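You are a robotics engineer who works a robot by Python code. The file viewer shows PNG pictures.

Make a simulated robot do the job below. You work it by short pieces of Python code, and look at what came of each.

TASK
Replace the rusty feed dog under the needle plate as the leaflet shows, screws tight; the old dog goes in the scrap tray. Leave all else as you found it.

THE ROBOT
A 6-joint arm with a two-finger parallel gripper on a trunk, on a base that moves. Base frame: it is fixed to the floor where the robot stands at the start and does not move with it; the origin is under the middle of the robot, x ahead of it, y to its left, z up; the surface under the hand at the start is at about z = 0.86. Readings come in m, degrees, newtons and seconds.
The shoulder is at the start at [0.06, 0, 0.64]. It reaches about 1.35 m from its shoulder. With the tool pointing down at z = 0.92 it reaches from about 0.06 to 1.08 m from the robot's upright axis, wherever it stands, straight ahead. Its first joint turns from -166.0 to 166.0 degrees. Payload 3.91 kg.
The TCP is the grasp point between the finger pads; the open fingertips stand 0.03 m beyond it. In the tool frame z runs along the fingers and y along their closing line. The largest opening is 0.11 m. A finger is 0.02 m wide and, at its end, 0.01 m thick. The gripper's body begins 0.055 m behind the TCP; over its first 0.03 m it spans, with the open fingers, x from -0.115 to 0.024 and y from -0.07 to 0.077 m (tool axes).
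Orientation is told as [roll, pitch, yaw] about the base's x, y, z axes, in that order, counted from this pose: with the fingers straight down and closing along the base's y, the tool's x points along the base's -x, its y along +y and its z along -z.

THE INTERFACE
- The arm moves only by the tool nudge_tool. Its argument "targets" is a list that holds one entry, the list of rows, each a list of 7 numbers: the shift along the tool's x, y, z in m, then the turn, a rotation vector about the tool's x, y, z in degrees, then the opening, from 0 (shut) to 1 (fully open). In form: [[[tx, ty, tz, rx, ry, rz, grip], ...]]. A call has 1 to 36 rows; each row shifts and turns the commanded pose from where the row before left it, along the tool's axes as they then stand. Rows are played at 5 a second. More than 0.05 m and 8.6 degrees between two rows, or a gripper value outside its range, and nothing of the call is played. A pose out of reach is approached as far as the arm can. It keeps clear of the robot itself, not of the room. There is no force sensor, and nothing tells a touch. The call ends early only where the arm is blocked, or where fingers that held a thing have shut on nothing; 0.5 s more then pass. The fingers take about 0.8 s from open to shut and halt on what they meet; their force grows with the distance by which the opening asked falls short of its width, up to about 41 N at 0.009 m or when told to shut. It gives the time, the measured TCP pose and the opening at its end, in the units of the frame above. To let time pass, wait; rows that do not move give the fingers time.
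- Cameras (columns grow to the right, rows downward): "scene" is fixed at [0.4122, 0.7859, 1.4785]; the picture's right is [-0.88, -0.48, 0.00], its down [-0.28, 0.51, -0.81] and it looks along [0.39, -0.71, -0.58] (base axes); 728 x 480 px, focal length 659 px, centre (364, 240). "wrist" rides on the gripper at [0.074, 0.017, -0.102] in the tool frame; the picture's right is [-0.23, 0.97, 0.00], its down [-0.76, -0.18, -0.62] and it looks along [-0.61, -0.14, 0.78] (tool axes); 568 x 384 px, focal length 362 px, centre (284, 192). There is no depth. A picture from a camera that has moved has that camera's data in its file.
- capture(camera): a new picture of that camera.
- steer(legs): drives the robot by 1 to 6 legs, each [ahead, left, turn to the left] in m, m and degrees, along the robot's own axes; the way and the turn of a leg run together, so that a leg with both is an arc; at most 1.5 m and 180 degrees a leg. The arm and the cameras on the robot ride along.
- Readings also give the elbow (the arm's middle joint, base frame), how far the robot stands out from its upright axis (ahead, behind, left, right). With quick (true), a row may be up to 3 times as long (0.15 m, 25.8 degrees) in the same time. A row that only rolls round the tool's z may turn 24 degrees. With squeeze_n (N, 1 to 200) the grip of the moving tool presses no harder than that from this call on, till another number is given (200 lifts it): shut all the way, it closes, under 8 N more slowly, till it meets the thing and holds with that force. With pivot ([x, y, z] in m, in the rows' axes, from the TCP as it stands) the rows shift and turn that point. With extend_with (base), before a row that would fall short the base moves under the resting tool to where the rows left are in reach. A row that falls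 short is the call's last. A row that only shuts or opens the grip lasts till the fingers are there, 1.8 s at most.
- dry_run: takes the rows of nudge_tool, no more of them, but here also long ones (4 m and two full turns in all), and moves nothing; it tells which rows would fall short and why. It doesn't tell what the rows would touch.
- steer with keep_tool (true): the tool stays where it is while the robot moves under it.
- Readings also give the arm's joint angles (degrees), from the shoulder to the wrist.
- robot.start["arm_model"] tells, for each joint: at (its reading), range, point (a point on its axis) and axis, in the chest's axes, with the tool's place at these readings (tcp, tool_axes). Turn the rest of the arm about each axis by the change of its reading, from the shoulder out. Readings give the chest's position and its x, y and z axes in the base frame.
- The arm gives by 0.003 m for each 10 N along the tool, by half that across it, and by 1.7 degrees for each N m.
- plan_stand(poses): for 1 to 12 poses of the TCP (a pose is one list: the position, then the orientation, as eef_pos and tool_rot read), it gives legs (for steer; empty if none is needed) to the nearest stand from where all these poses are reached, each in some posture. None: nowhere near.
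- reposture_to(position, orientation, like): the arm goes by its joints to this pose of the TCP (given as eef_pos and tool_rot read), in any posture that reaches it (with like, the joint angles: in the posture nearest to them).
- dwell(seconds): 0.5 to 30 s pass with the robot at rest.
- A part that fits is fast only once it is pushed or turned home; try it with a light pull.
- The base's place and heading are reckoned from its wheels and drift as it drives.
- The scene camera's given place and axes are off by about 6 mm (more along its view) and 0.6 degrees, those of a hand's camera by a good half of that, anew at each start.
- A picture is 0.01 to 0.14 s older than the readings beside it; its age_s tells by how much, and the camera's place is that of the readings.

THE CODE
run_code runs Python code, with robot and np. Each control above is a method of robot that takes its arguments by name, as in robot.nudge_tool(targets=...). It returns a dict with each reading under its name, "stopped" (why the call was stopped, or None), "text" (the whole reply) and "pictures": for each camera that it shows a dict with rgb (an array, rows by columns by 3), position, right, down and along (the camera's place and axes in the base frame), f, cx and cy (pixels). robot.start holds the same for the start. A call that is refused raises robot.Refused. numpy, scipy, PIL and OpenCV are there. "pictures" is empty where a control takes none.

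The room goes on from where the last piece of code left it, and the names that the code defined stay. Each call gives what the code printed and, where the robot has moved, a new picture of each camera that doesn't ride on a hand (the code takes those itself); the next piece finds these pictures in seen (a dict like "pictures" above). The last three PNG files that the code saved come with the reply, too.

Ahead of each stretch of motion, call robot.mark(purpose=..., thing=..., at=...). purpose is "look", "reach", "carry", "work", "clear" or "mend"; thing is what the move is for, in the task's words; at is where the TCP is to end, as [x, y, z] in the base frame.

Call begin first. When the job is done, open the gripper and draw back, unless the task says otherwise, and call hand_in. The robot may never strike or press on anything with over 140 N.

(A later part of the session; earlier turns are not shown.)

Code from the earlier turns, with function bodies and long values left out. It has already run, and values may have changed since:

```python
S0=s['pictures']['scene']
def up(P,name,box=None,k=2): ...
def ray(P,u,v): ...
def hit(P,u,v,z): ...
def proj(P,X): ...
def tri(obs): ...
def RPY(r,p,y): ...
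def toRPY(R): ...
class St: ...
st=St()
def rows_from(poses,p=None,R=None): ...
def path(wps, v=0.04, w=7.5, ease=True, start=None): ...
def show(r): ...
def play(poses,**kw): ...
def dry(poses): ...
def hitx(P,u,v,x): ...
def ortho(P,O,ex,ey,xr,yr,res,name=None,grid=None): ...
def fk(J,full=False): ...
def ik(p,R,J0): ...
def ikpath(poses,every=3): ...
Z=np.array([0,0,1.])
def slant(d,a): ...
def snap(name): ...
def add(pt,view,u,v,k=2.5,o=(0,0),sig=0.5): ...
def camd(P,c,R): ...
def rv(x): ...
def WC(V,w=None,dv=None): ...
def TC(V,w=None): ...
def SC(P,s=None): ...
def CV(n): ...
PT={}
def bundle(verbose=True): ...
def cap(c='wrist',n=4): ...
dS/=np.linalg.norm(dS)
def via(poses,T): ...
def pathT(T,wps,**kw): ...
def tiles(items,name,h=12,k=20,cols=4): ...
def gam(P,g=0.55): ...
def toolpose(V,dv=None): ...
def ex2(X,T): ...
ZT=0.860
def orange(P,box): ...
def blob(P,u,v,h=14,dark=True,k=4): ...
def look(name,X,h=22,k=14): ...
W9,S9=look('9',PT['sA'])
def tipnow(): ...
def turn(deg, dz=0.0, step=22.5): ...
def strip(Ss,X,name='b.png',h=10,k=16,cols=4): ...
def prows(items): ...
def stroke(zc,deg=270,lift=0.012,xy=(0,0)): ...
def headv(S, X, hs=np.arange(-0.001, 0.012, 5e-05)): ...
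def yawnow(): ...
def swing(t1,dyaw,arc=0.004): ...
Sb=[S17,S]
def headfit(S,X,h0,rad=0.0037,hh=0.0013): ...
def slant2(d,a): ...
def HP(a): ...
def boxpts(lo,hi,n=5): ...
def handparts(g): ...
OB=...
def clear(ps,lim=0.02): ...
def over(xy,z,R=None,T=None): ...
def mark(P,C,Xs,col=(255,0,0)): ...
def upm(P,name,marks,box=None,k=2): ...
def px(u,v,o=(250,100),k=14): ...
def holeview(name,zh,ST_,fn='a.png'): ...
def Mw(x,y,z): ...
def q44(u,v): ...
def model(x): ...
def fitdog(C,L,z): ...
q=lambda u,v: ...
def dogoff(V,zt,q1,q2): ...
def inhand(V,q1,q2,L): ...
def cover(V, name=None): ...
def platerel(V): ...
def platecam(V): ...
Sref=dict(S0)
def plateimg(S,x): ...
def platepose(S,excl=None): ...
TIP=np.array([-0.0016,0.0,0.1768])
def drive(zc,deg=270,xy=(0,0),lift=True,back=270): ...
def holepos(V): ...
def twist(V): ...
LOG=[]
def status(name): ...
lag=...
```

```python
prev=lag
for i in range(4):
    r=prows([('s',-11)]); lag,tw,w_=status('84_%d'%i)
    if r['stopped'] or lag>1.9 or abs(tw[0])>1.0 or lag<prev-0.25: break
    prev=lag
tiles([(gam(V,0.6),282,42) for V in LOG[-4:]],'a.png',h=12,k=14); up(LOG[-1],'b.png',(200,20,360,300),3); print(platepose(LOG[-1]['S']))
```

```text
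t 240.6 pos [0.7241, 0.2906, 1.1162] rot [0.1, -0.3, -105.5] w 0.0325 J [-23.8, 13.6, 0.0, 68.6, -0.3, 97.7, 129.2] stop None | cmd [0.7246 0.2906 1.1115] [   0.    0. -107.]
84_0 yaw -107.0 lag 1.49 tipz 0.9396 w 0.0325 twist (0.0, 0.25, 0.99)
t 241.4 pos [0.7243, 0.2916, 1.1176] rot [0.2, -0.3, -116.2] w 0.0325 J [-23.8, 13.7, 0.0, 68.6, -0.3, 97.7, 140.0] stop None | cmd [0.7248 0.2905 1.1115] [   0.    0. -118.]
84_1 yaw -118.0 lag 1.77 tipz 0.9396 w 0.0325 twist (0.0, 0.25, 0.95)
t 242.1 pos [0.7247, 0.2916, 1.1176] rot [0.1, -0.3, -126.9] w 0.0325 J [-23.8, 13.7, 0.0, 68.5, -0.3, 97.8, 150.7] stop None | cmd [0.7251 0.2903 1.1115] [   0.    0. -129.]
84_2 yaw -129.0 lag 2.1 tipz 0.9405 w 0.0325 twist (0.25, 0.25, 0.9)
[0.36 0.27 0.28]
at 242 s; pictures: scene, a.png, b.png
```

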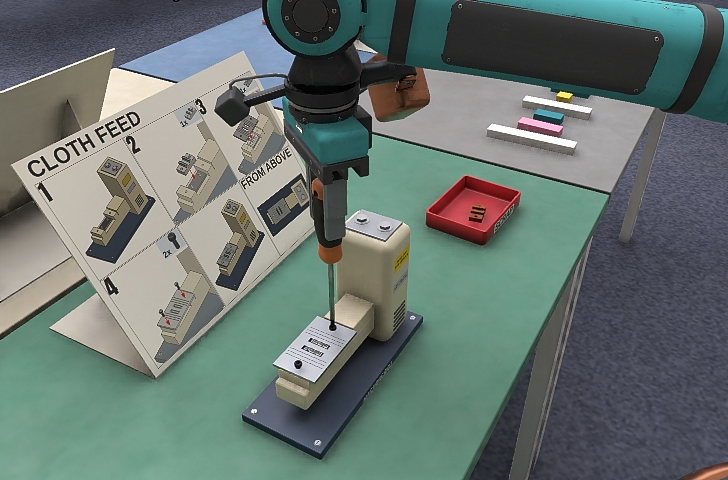

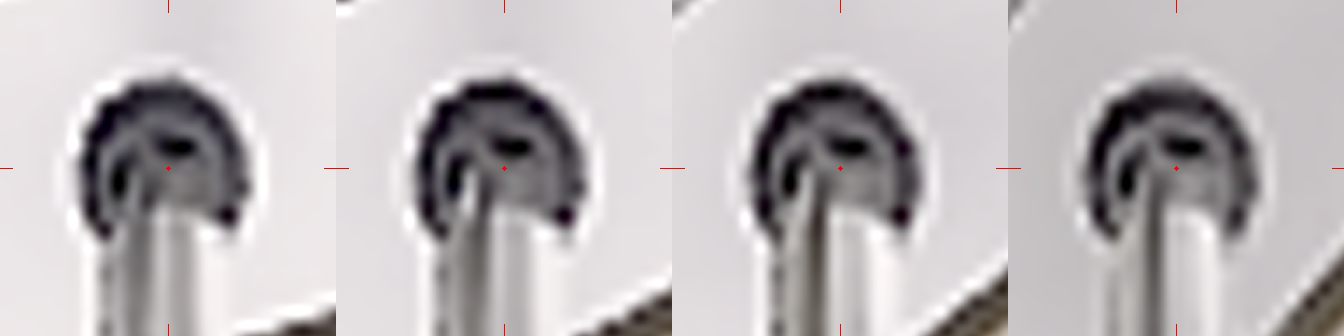

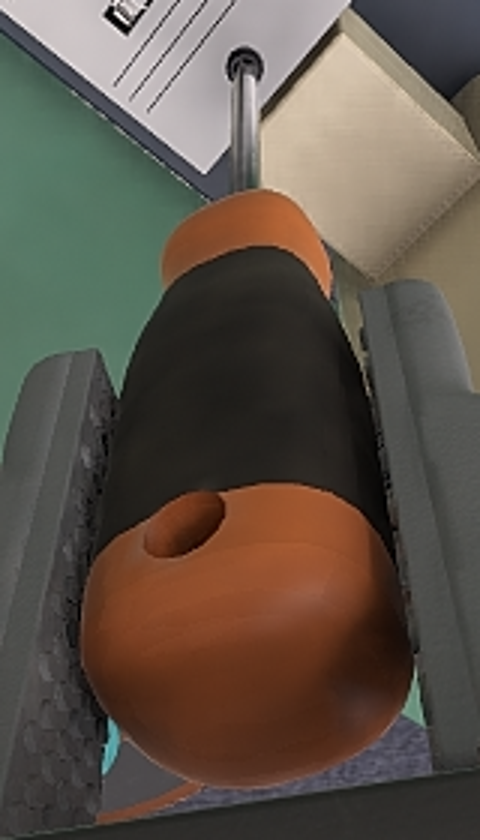

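```python
tA=np.r_[PT['sA'][:2]+[0.0014,0.0007],0.9485]
robot.mark(purpose='reach',thing='outer plate screw',at=(tA+Z*0.177).round(4).tolist())
r=prows([('s',2),('m',Z*0.008),('m',Z*0.008)])
r=swing(tA,319,arc=0.005)
W85,S85=look('85',PT['sA']); strip([Sb[0],S85],PT['sB'])
```

```text
t 243.2 pos [0.7212, 0.2895, 1.1341] rot [0.2, 0.4, -127.4] w 0.0325 J [-23.6, 13.5, 0.0, 66.9, 0.0, 99.0, 151.0] stop None | cmd [0.7251 0.2903 1.1275] [   0.    0. -127.]
t 246.6 pos [0.727, 0.3598, 1.1273] rot [0.1, -0.1, -168.1] w 0.0325 J [-28.5, 17.7, 0.0, 61.8, -0.1, 100.4, -163.3] stop None | cmd [0.727  0.3616 1.1253] [   0.    0. -168.]
tip [0.7248 0.3609 0.95  ] tipW [281.7556  42.4069] tipS [297.1768 358.9378] XW [282.0925  39.2708] XS [298.4528 365.8697]
at 247 s; pictures: scene, a.png, b.png
```

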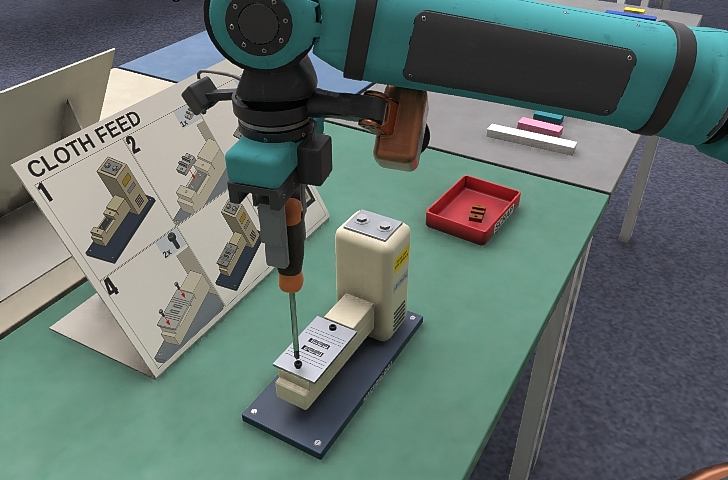

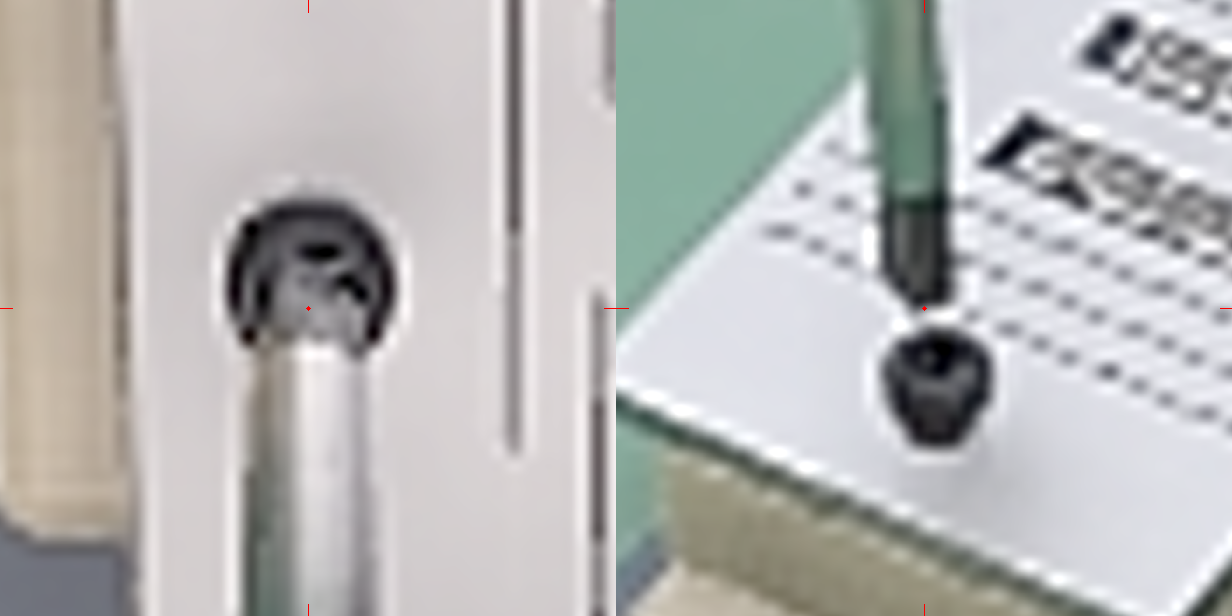

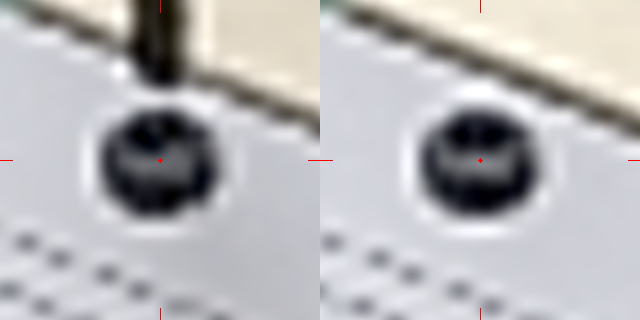

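```python
robot.mark(purpose='work',thing='outer plate screw',at=[0.7255,0.3615,1.117])
zc=0.9386; dz=zc-tipnow()[2]
r=prows([('m',(-0.0006,0,dz*0.5)),('m',Z*dz*0.5),('t',-270)]+[('m',Z*0.0055)]*2)
W,S=look('86',PT['sA']); Ta=[S85,S]; v0=blob(S85,298.3,364.7,h=6)[0][1]; v=blob(S,298.3,364.7,h=6)[0][1]; print(v0,v)
if v-v0>0.1:
  for i in range(4):
    zc-=0.00053; r=drive(zc)
    W,S=look('87_%d'%i,PT['sA']); Ta.append(S); v0=v; v=blob(S,298.3,v0+0.3,h=6)[0][1]; print(v)
    if r['stopped'] or not 0.1<v-v0<0.6: break
strip(Ta+[S9],PT['sA'])
```

```text
t 250.3 pos [0.7243, 0.3625, 1.1284] rot [0.0, 0.0, -77.8] w 0.0325 J [-28.7, 17.4, 0.0, 62.0, 0.0, 100.3, 106.6] stop None | cmd [0.7245 0.3629 1.1264] [  0.   0. -78.]
tip [0.7231 0.3623 0.9516] tipW [281.7556  42.4069] tipS [297.6687 359.2892] XW [282.9708  39.8866] XS [298.4528 365.8697]
364.55746253543947 364.7478741496599
t 256.5 pos [0.7243, 0.3646, 1.1288] rot [-0.2, -0.4, -78.0] w 0.0325 J [-28.8, 17.7, 0.0, 61.7, -0.3, 100.6, 106.7] stop None | cmd [0.7245 0.3629 1.1259] [  0.   0. -78.]
tip [0.7244 0.3606 0.9502] tipW [281.7556  42.4069] tipS [297.6613 358.8178] XW [281.289  37.968] XS [298.4528 365.8697]
364.89940910094987
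t 262.4 pos [0.7233, 0.3619, 1.1261] rot [0.2, 0.0, -78.2] w 0.0325 J [-28.7, 17.1, 0.0, 62.6, -0.1, 99.8, 106.8] stop None | cmd [0.7245 0.3629 1.1253] [  0.   0. -78.]
tip [0.7245 0.3607 0.95  ] tipW [281.7556  42.4069] tipS [297.5086 358.9158] XW [280.9423  38.2268] XS [298.4528 365.8697]
365.1691076294278
t 268.4 pos [0.7242, 0.3631, 1.1263] rot [-0.1, -0.3, -78.0] w 0.0325 J [-28.7, 17.5, 0.0, 62.0, -0.2, 100.4, 106.7] stop None | cmd [0.7245 0.3629 1.1248] [  0.   0. -78.]
tip [0.7246 0.3604 0.9502] tipW [281.7556  42.4069] tipS [297.6202 358.6559] XW [280.9781  37.6789] XS [298.4528 365.8697]
365.4382911392405
t 274.5 pos [0.7246, 0.363, 1.1265] rot [0.0, 0.0, -78.0] w 0.0325 J [-28.7, 17.4, 0.0, 62.3, -0.1, 100.2, 106.7] stop None | cmd [0.7245 0.3629 1.1243] [  0.   0. -78.]
tip [0.724  0.3599 0.95  ] tipW [281.7556  42.4069] tipS [298.2866 358.6724] XW [281.7325  37.1521] XS [298.4528 365.8697]
365.80249366505416
at 274 s; pictures: scene, a.png, b.png
```

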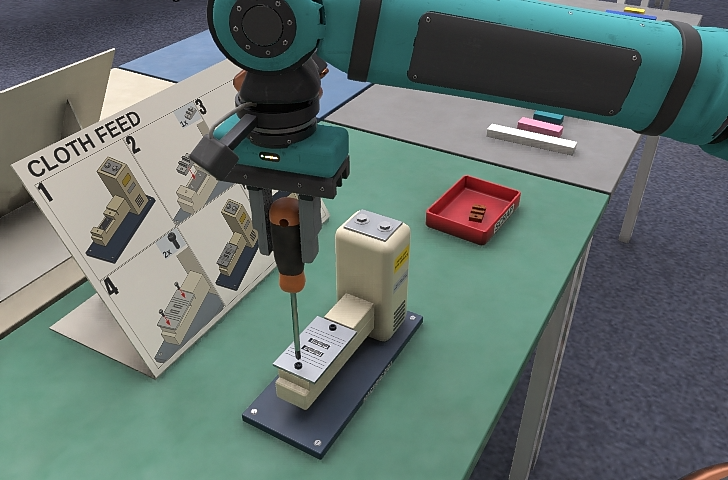

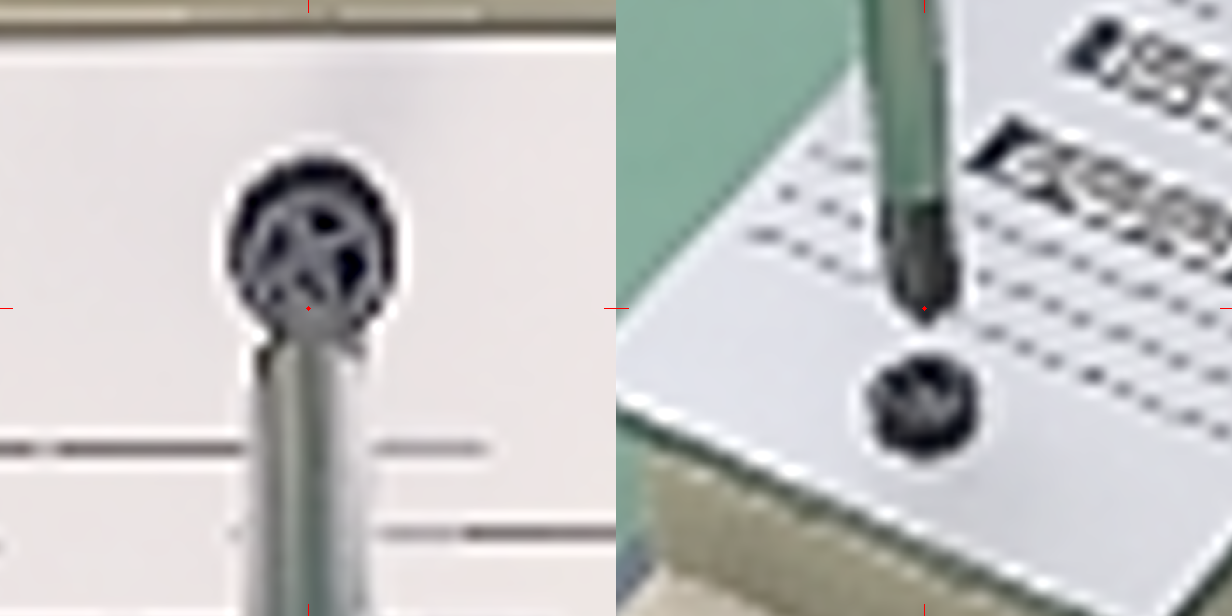

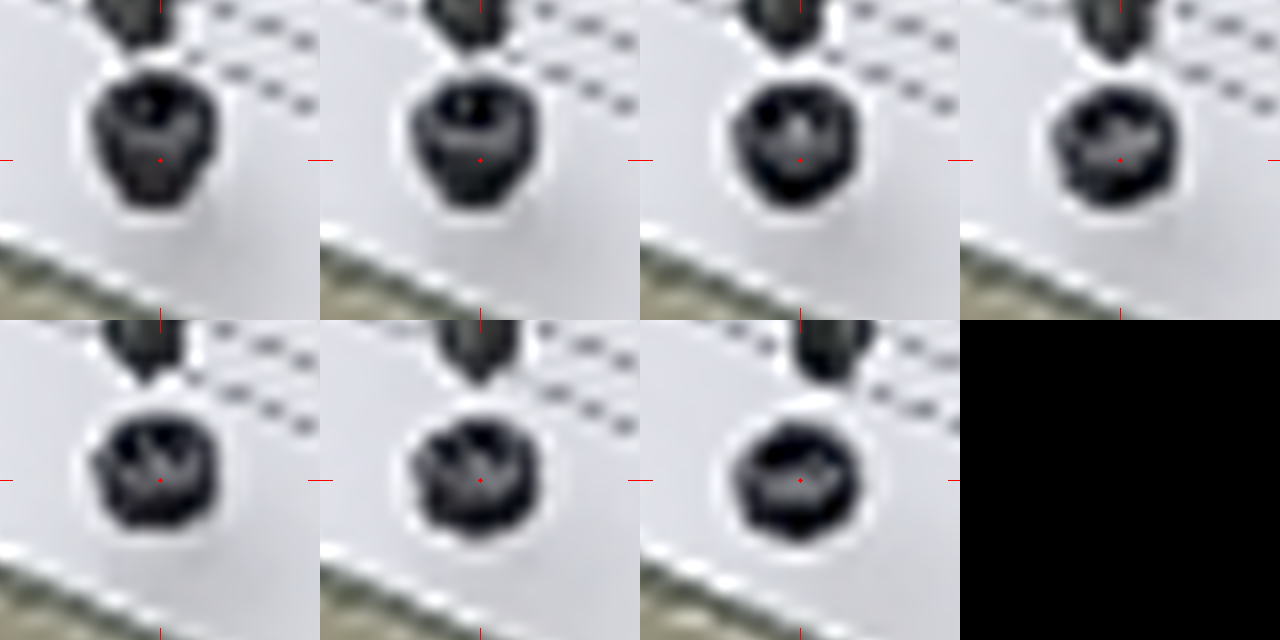

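```python
r=drive(0.9347,deg=157,lift=False); lag,tw,w_=status('88')
for i in range(6):
    if r['stopped'] or lag>1.8 or abs(tw[0])>1.0: break
    a=min(90,max(10,(1.85-lag)/0.017),169-r['joint angles'][6])
    if a<6: print('wrist at its end'); break
    prev=lag; r=prows([('s',-a)]); lag,tw,w_=status('89_%d'%i)
    if lag<prev-0.3: break
tiles([(gam(V,0.6),282,42) for V in LOG[-4:]],'a.png',h=12,k=14); up(LOG[-1],'b.png',(200,20,360,300),3)
```

```text
t 279.2 pos [0.7233, 0.3606, 1.1164] rot [-0.3, 0.1, 35.0] w 0.0325 J [-28.7, 16.9, 0.0, 64.0, -0.4, 98.9, -6.3] stop None | cmd [0.7235 0.3604 1.1115] [ 0.  0. 35.]
88 yaw 35.0 lag -0.08 tipz 0.9396 w 0.0325 twist (-0.25, 0.75, 0.9)
t 281.4 pos [0.723, 0.3639, 1.1159] rot [0.0, -0.6, -53.7] w 0.0325 J [-28.9, 17.0, 0.0, 63.9, -0.5, 98.8, 82.5] stop None | cmd [0.7239 0.3626 1.1115] [  0.   0. -55.]
89_0 yaw -55.0 lag 1.35 tipz 0.9393 w 0.0325 twist (0.0, 0.5, 0.97)
t 282.6 pos [0.7222, 0.3636, 1.1169] rot [0.3, -0.6, -83.1] w 0.0325 J [-29.0, 17.1, 0.0, 63.8, -0.8, 98.9, 112.0] stop None | cmd [0.7246 0.3629 1.1115] [  0.    0.  -84.7]
89_1 yaw -84.7 lag 1.47 tipz 0.9399 w 0.0325 twist (0.25, 0.25, 0.99)
t 283.5 pos [0.7242, 0.3638, 1.116] rot [0.2, -0.4, -105.4] w 0.0325 J [-28.8, 17.2, 0.0, 63.6, -0.4, 99.0, 134.0] stop None | cmd [0.7253 0.3628 1.1115] [   0.     0.  -107.2]
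89_2 yaw -107.2 lag 1.86 tipz 0.939 w 0.0325 twist (0.25, 0.25, 0.99)
at 284 s; pictures: scene, a.png, b.png
```

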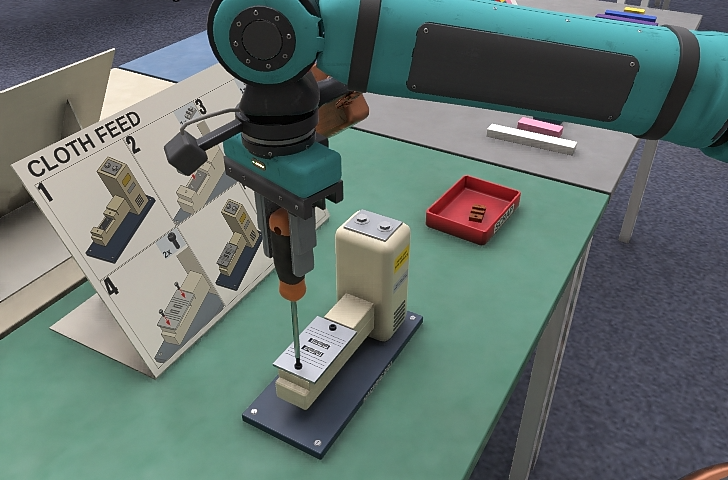

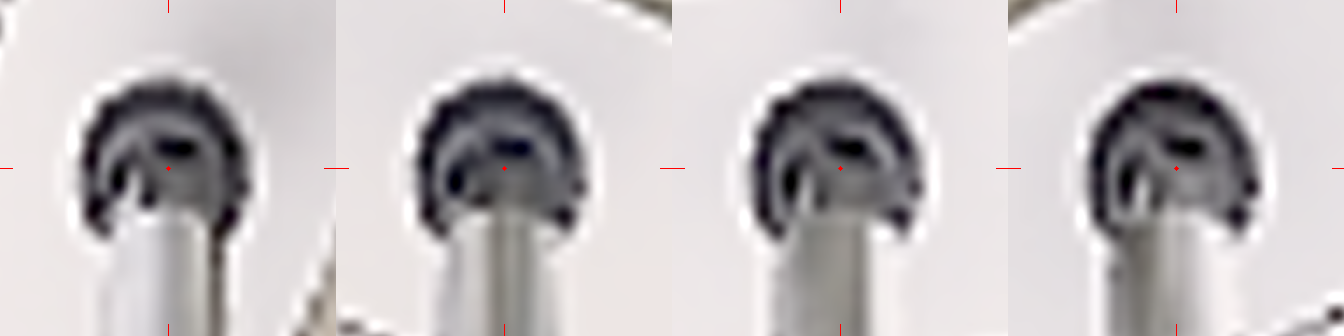

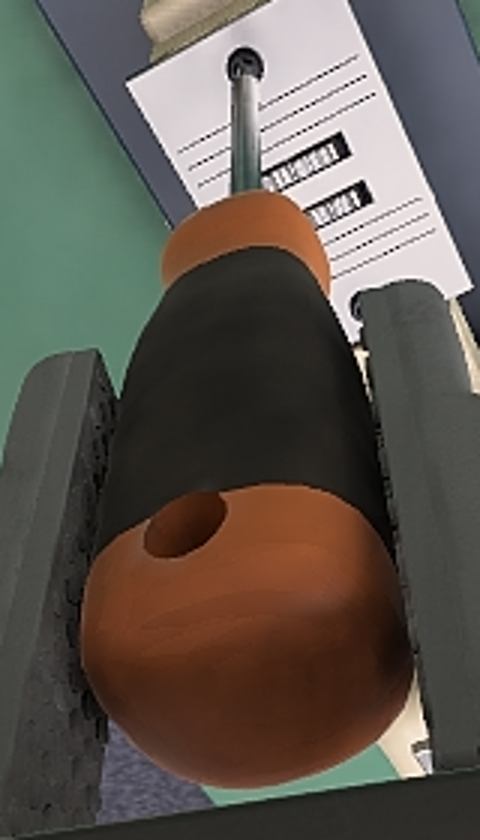

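```python
tip0=PT['tip0'].copy(); print(tip0,PT['hole0'])
dL=rv([0,0,np.radians(1.0)])@dS
Ra=slant(dL,54); Rb=slant(dL,40)
foot=np.r_[tip0[:2],ZT+0.0015]; bias=np.array([-0.0008,-0.0006,0.0015])
t=tipnow(); R1=rv([0,0,np.radians(2)])@st.R
ps=[(t-R1@TIP,R1,0),(t+Z*0.01-R1@TIP,R1,0)]
ps+=via(path([(t+[-0.01,0,0.03],None,0),((0.64,0.372,0.955),slant(rv([0,0,-0.15])@dL,75),0),(foot+[0.003,0,0.03],slant(dL,57),0),(foot-bias+Z*0.002,Ra,0)],start=(t+Z*0.01,R1,0),v=0.03,w=6),TIP)
ikpath(ps); clear(ps); dry(ps)
def layp(th,a,zc,L):
    R=slant(dL,a); g=foot+L*(-dL*np.cos(np.radians(th))+Z*np.sin(np.radians(th))); return (g-R[:,2]*zc-bias,R,0)
ps2=[layp(th,a,0.012,0.165) for th,a in zip(np.linspace(54,9,10),np.linspace(54,40,10))]
J=st.last['joint angles']
for p,R,g in ps: J=ik(p,R,J)
for p,R,g in ps2: J=ik(p,R,J); print(p,J.round(0))
OB.pop('handle'); clear(ps2,0.03); dry(ps+ps2)
```

```text
[0.5987 0.3768 0.8655] [0.5777 0.5658 0.8906]
0 [0.7252 0.3629 1.1115] [-29.  18.   0.  64.  -0.  98. 134.]
3 [0.7016 0.3739 1.1393] [-31.  17.   0.  61.  -2. 103. 133.]
6 [0.64   0.4196 1.1249] [-39.  17.   0.  65. -12. 108. 127.]
9 [0.595  0.4668 1.0513] [-47.  18.   0.  73. -24. 108. 127.]
11 [0.5843 0.4815 1.0041] [-50.  19.   0.  77. -27. 107. 129.]
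clear {}
every row is in reach
[0.5845 0.4803 1.0032] [-50.  19.   0.  78. -27. 107. 129.]
[0.5828 0.4917 0.994 ] [-51.  20.   0.  77. -28. 108. 130.]
[0.5813 0.5023 0.9839] [-51.  21.   0.  77. -29. 108. 130.]
[0.5799 0.512  0.9729] [-52.  22.   0.  77. -30. 109. 131.]
[0.5786 0.5207 0.9612] [-53.  23.   0.  77. -31. 109. 132.]
[0.5775 0.5284 0.9487] [-53.  25.   0.  77. -31. 110. 133.]
[0.5765 0.535  0.9355] [-54.  26.   0.  77. -32. 110. 133.]
[0.5757 0.5404 0.9219] [-54.  26.   0.  78. -33. 110. 134.]
[0.5751 0.5447 0.9079] [-55.  27.   0.  78. -33. 110. 135.]
[0.5747 0.5477 0.8935] [-55.  28.   0.  79. -34. 110. 136.]
clear {('f1', 'table'): (0.0072, 9), ('f2', 'table'): (0.0072, 9), ('cam', 'table'): (0.0233, 9)}
every row is in reach
at 284 s; pictures: scene
```

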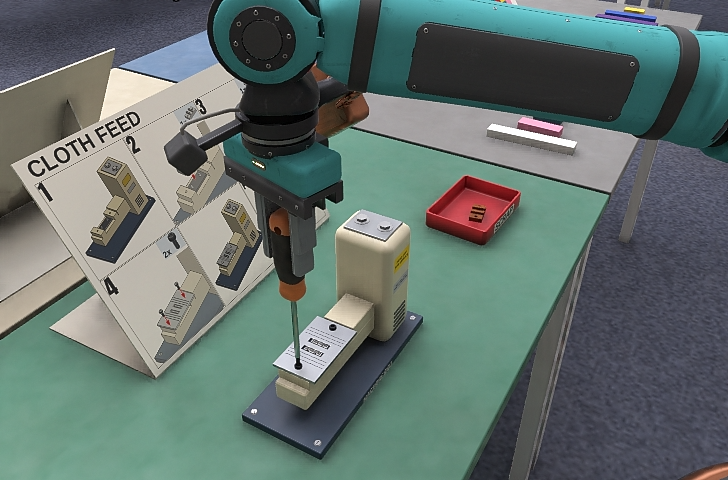

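```python
Ra=slant(dL,47)
ps=[(t-R1@TIP,R1,0),(t+Z*0.01-R1@TIP,R1,0)]
ps+=via(path([(t+[-0.01,0,0.03],None,0),((0.64,0.372,0.955),slant(rv([0,0,-0.15])@dL,74),0),(foot+[0.003,0,0.025],slant(dL,52),0),(foot-bias,Ra,0)],start=(t+Z*0.01,R1,0),v=0.03,w=6),TIP)
ps2=[layp(th,a,0.014,0.163) for th,a in zip(np.linspace(47,9,9),np.linspace(47,37,9))][1:]
d=dry(ps+ps2); assert 'every row' in d['text']
robot.mark(purpose='carry',thing='screwdriver',at=ps2[-1][0].round(4).tolist())
r=play(ps)
W90,S90=snap('90'); p,R=toolpose(W90); print(p+R@TIP)
r=play(ps2[:6],squeeze_n=1.5)
W91,S91=snap('91'); up(W90,'a.png',k=1.5); up(W91,'b.png',k=2); up(S91,'c.png',(230,280,430,480),5)
```

```text
every row is in reach
t 286.7 pos [0.5809, 0.497, 0.9887] rot [0.3, -43.3, -81.9] w 0.0325 J [-51.9, 21.1, 0.0, 77.3, -32.2, 110.9, 130.2] stop None | cmd [0.5819 0.4979 0.9882] [ -0.  -43.  -81.7]
[0.5981 0.377  0.861 ]
t: 288.6
eef_pos: [0.5741, 0.5406, 0.9241]
tool_rot: [0.0, -50.6, -81.7]
grip_width: 0.0195
joint angles: [-54.8, 26.6, 0.0, 77.8, -35.2, 112.5, 134.0]
elbow: [0.2341, 0.2481, 1.15]
joints allow a turn about the tool's z of: [0.0, -270.0]
robot x, y, heading: [0.0008, 0.0026, 0.2]
stands out: [0.665, 0.305, 0.765, 0.305]
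chest position: [0.0615, 0.0016, 0.6397]
chest axes: [[1.0, 0.0, -0.0033], [0.0, 1.0, -0.0033], [0.0033, 0.0033, 1.0]]
stopped in row 6: the held thing left the tool; the commanded pose is now the measured one
t 288.6 pos [0.5741, 0.5406, 0.9241] rot [0.0, -50.6, -81.7] w 0.0195 J [-54.8, 26.6, 0.0, 77.8, -35.2, 112.5, 134.0] stop stopped in row 6: the held thing left the tool; the commanded pose is now the measured one | cmd [0.5741 0.5406 0.9241] [ -0.  -50.6 -81.7]
at 289 s; pictures: scene, a.png, b.png, c.png
```

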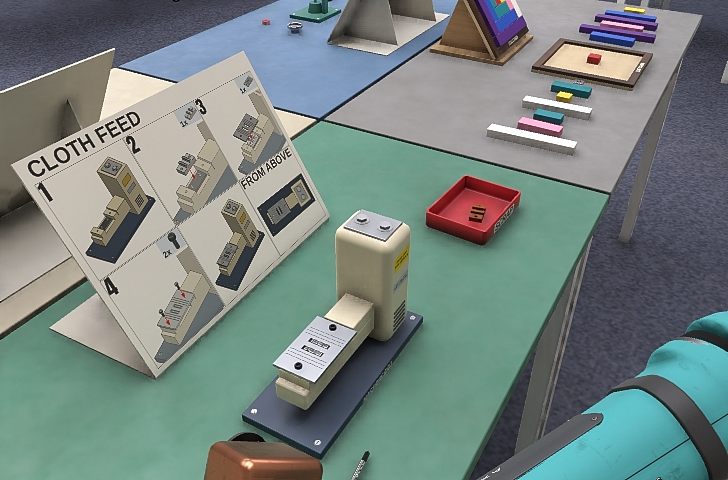

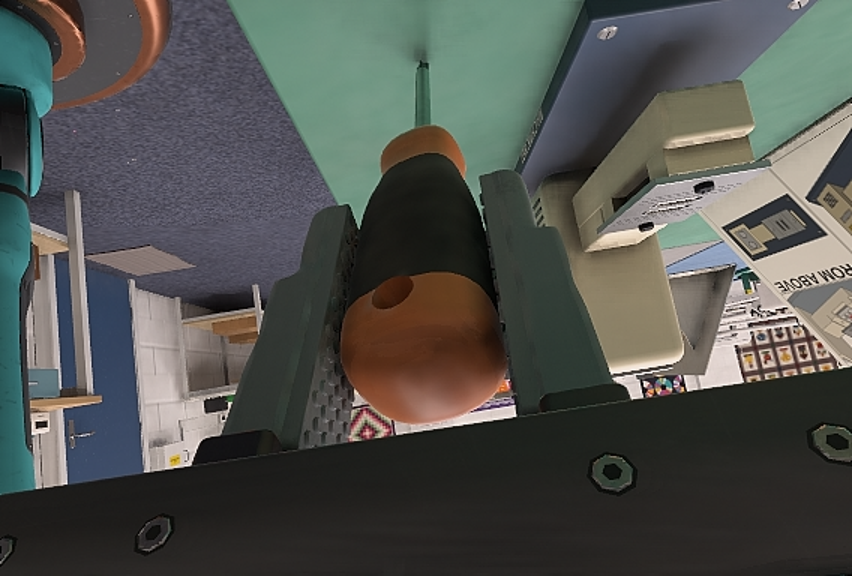

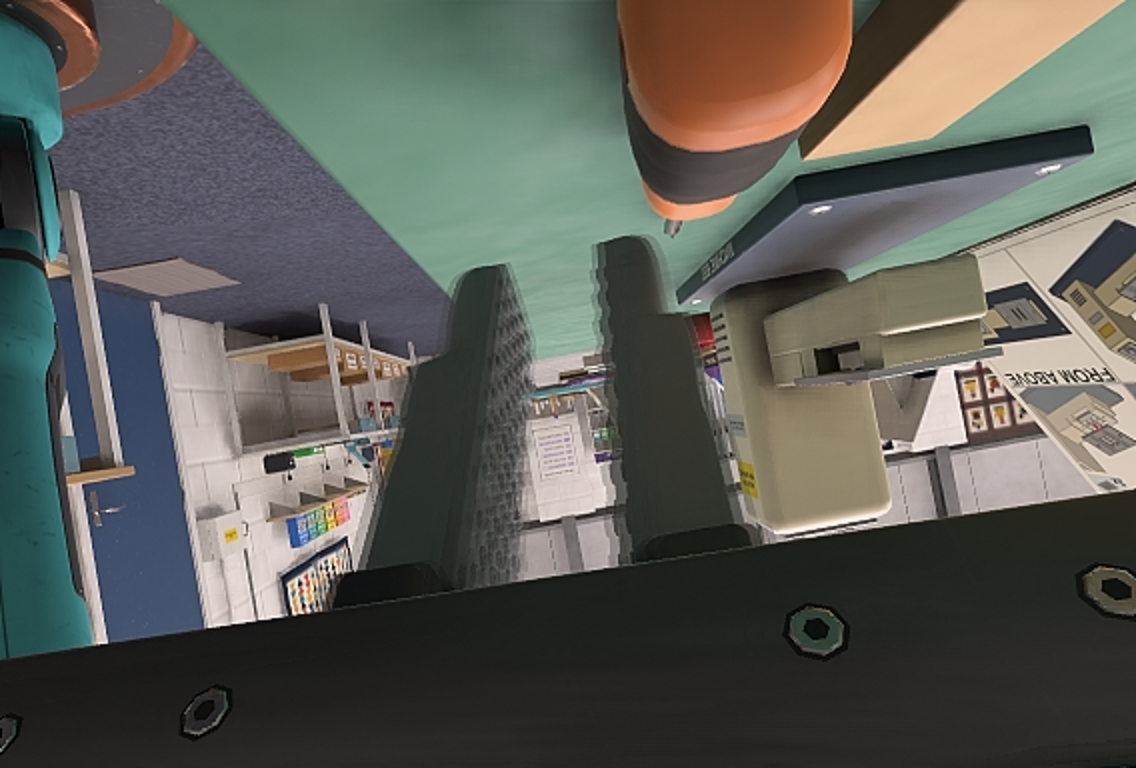

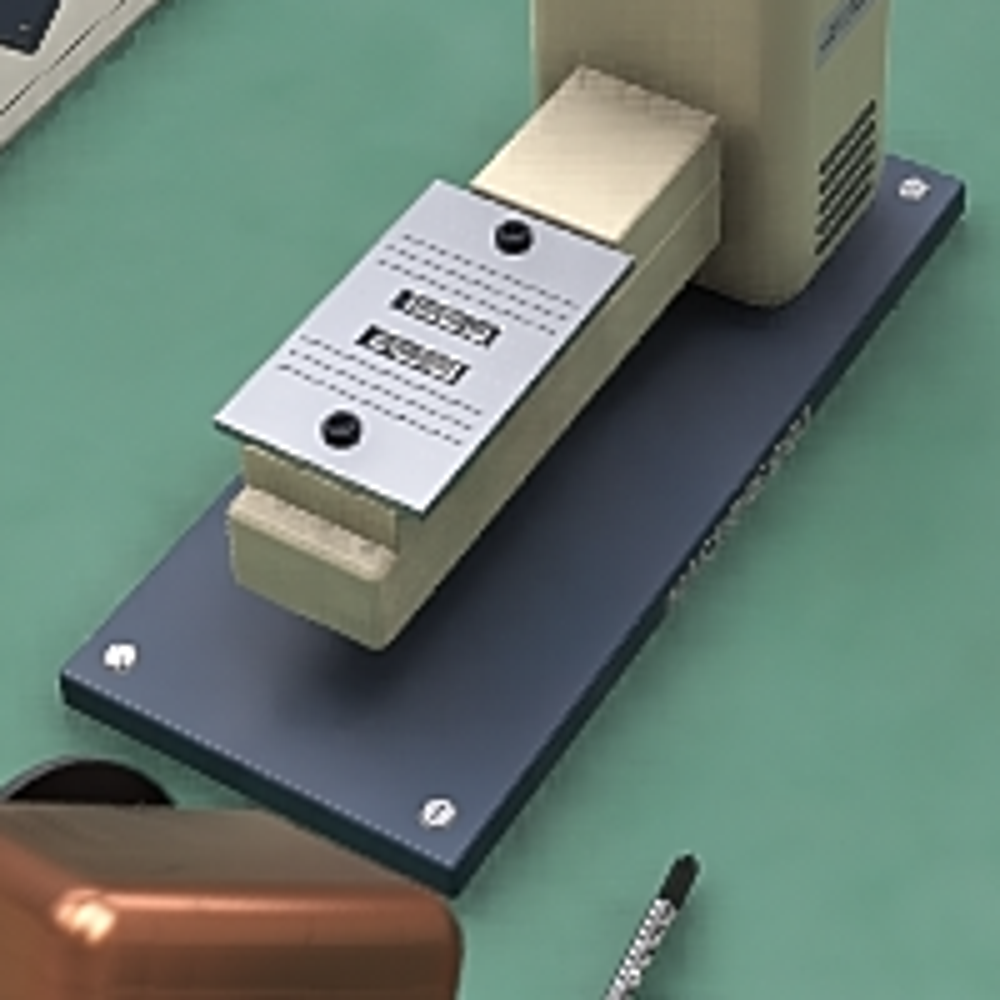

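```python
W92,S92=snap('92'); C=WC(W92); p,R=toolpose(W92); print(p,toRPY(R))
tp,e=tri([(SC(S92),230+691/5,280+857/5),(C,672/2,236/2)]); print(tp,e,hit(SC(S92),230+691/5,280+857/5,0.8655),hit(SC(S92),230+617/5,280+998/5,0.868))
up(gam(W92,0.8),'a.png',k=2)
tp=hit(SC(S92),230+691/5,280+857/5,0.8655); q=hit(SC(S92),230+617/5,280+998/5,0.868); d=(q-tp)/np.linalg.norm(q-tp); print(d)
n=np.cross(-d,tp-C['position']); n/=np.linalg.norm(n); print(n)
_=ortho(C,tp,d,n,(-0.01,0.22),(-0.03,0.03),0.00016,'b.png',0.01)
```

```text
[0.5739 0.5406 0.924 ] [ -0.2436 -50.6583 -81.586 ]
[0.6272 0.3752 0.8683] [array([-0., -0.]), array([-0., -0.])] [0.6281 0.3733 0.8655] [0.6239 0.4138 0.868 ]
[-0.103   0.9928  0.0614]
[0.8736 0.0608 0.4828]
at 289 s; pictures: a.png, b.png
```

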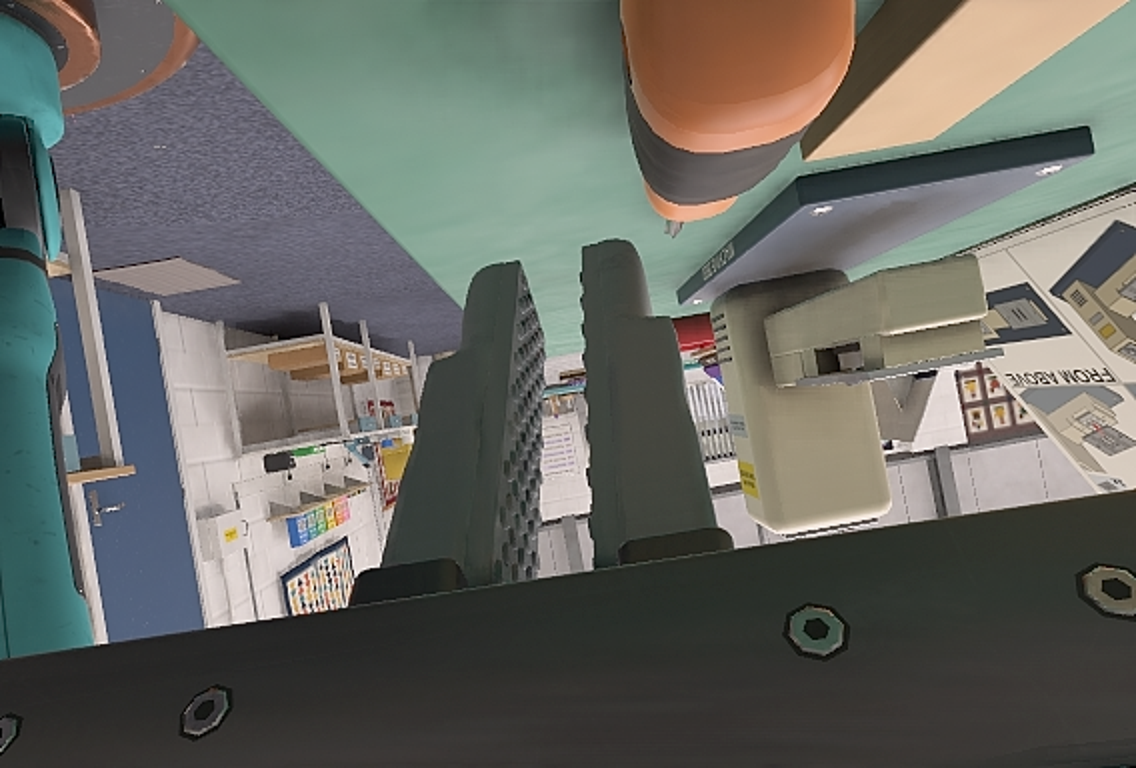

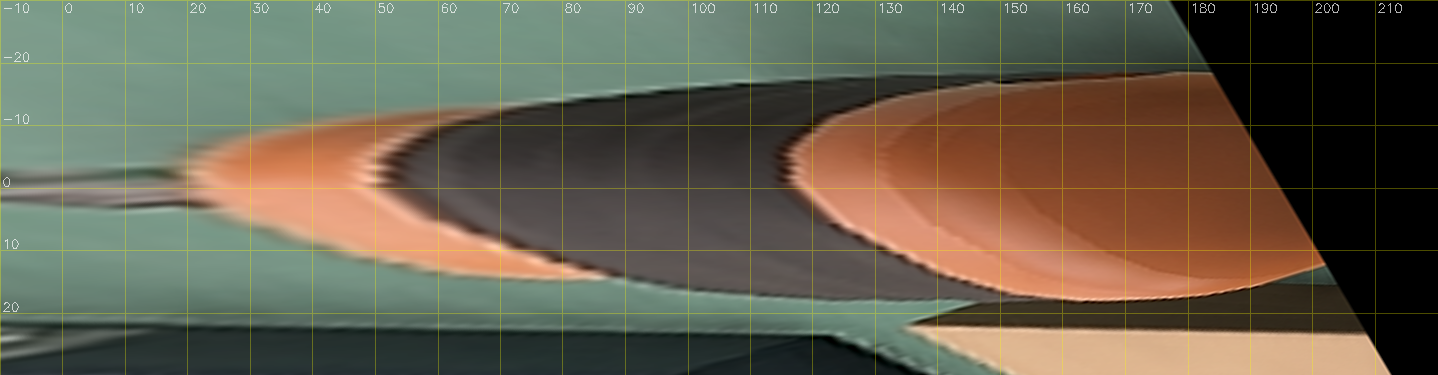

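```python
E=np.array([0.0098,0,0.029]); d=np.array([-0.105,0.9945,0]); n=np.array([0.9945,0.105,0])
c=np.r_[tp[:2],0]+d*0.14
Rr=slant(-d,40)
e0=c+n*0.012
pts=[e0-n*0.02+Z*0.902,e0+Z*0.900,e0+Z*0.893,e0+Z*0.8885]
pts+=[e0-n*0.052*f+Z*(0.8885+0.003*np.sin(np.pi*f)) for f in np.linspace(0,1,8)[1:]]
ps=[(q-Rr@E,Rr,0) for q in pts]; clear(ps); assert 'every row' in dry(ps)['text']
robot.mark(purpose='mend',thing='screwdriver',at=ps[-1][0].round(4).tolist())
r=play(ps,squeeze_n=200)
W93,S93=snap('93'); up(gam(W93,0.8),'a.png',k=2); tiles([(S,385,462) for S in (S0,S92,S93)],'b.png',h=30,k=7)
```

```text
clear {}
every row is in reach
t 292.0 pos [0.574, 0.5236, 0.9143] rot [0.0, -50.2, -83.7] w 0.0 J [-54.0, 25.7, 0.0, 80.1, -33.9, 111.7, 135.9] stop None | cmd [0.572  0.5242 0.9146] [  0. -50. -84.]
at 292 s; pictures: scene, a.png, b.png
```

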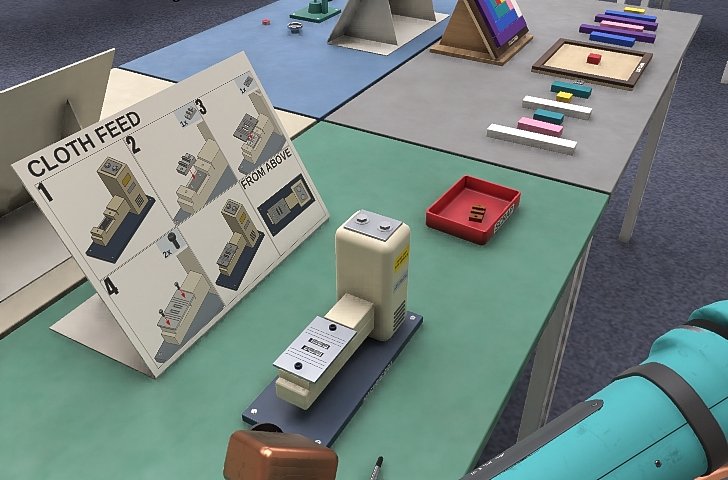

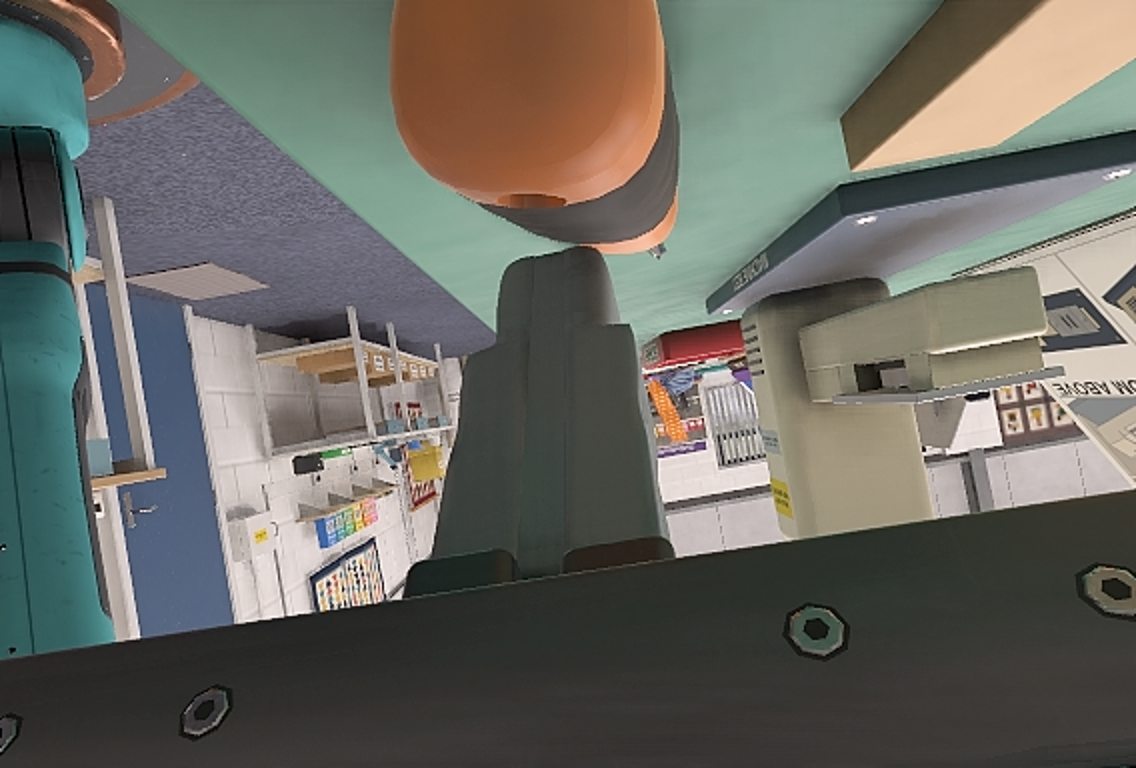

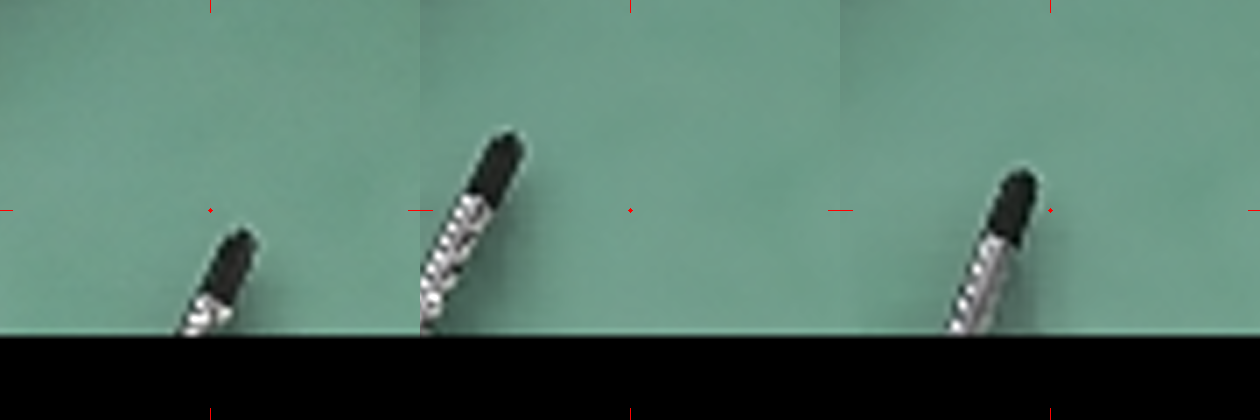

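```python
pe=np.array([0.575,0.56,1.05])
ps=path([(st.p+Z*0.02,slant(-d,43),0.05),(pe,slant(-d,88),1.0)]); assert 'every row' in dry(ps)['text']
robot.mark(purpose='clear',thing='screwdriver',at=pe.tolist())
r=play(ps)
W94,S94=snap('94'); up(W94,'a.png',k=2); Sn=cap('scene',n=8)
print('plate',platepose(S93),'heads',blob(S93,298.4,366,h=6),blob(Sref,298.4,366,h=6),blob(S93,332.8,327.6,h=6),blob(Sref,332.8,327.6,h=6))
C=WC(W94); print(proj(C,PT['hole0'])*2,proj(C,PT['tip0'])*2,proj(C,PT['ra'])*2)
q=proj(C,Mw(0,0,0.9375)); up(W94,'b.png',(int(q[0])-55,int(q[1])-45,int(q[0])+55,int(q[1])+45),8)
```

```text
every row is in reach
t 294.1 pos [0.576, 0.5599, 1.0497] rot [0.0, -1.8, -83.8] w 0.1096 J [-47.8, 16.8, 0.0, 71.4, -1.5, 92.9, 131.5] stop None | cmd [0.575 0.56  1.05 ] [  0.  -2. -84.]
plate [0.33 0.26 0.27] heads (array([298.4076, 366.1025]), 43.59375) (array([298.3902, 366.0831]), 43.5625) (array([332.7931, 327.5567]), 36.9375) (array([332.808 , 327.5465]), 37.1875)
[562.0539  61.0622] [647.8991 417.8447] [753.4044 256.5268]
at 294 s; pictures: scene, a.png, b.png
```

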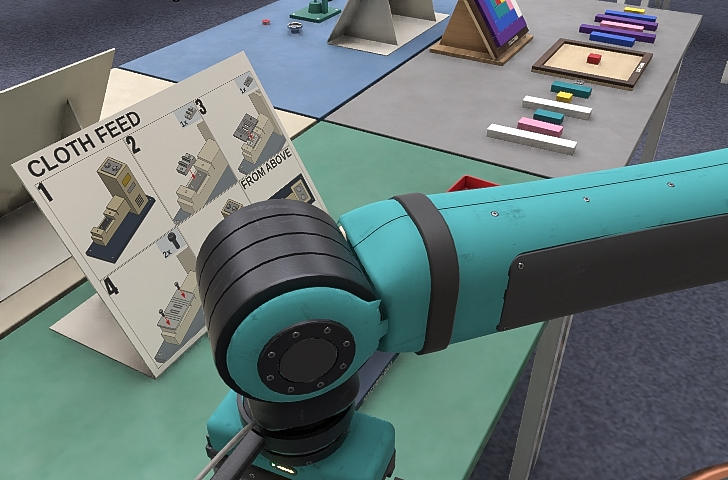

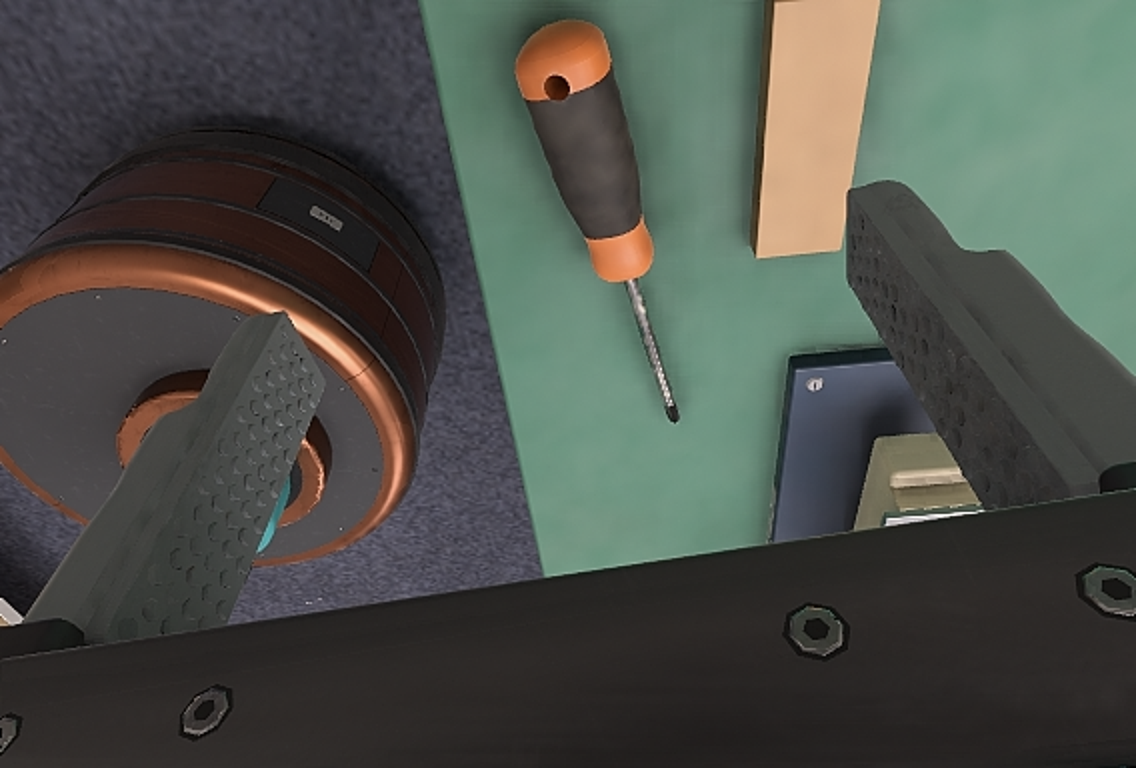

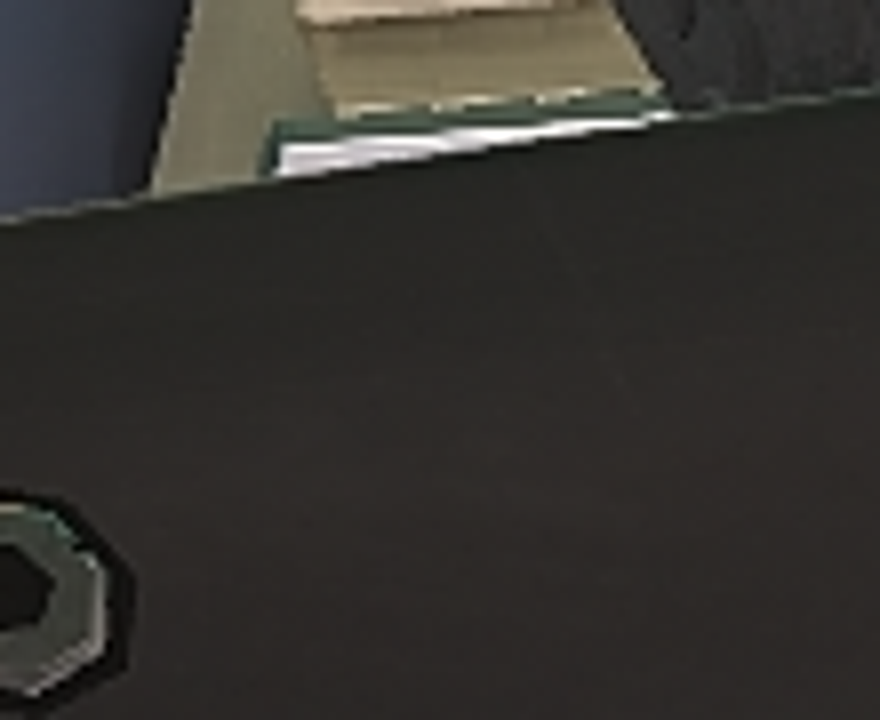

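Request:
hand_in()

```text
Handed in.
```

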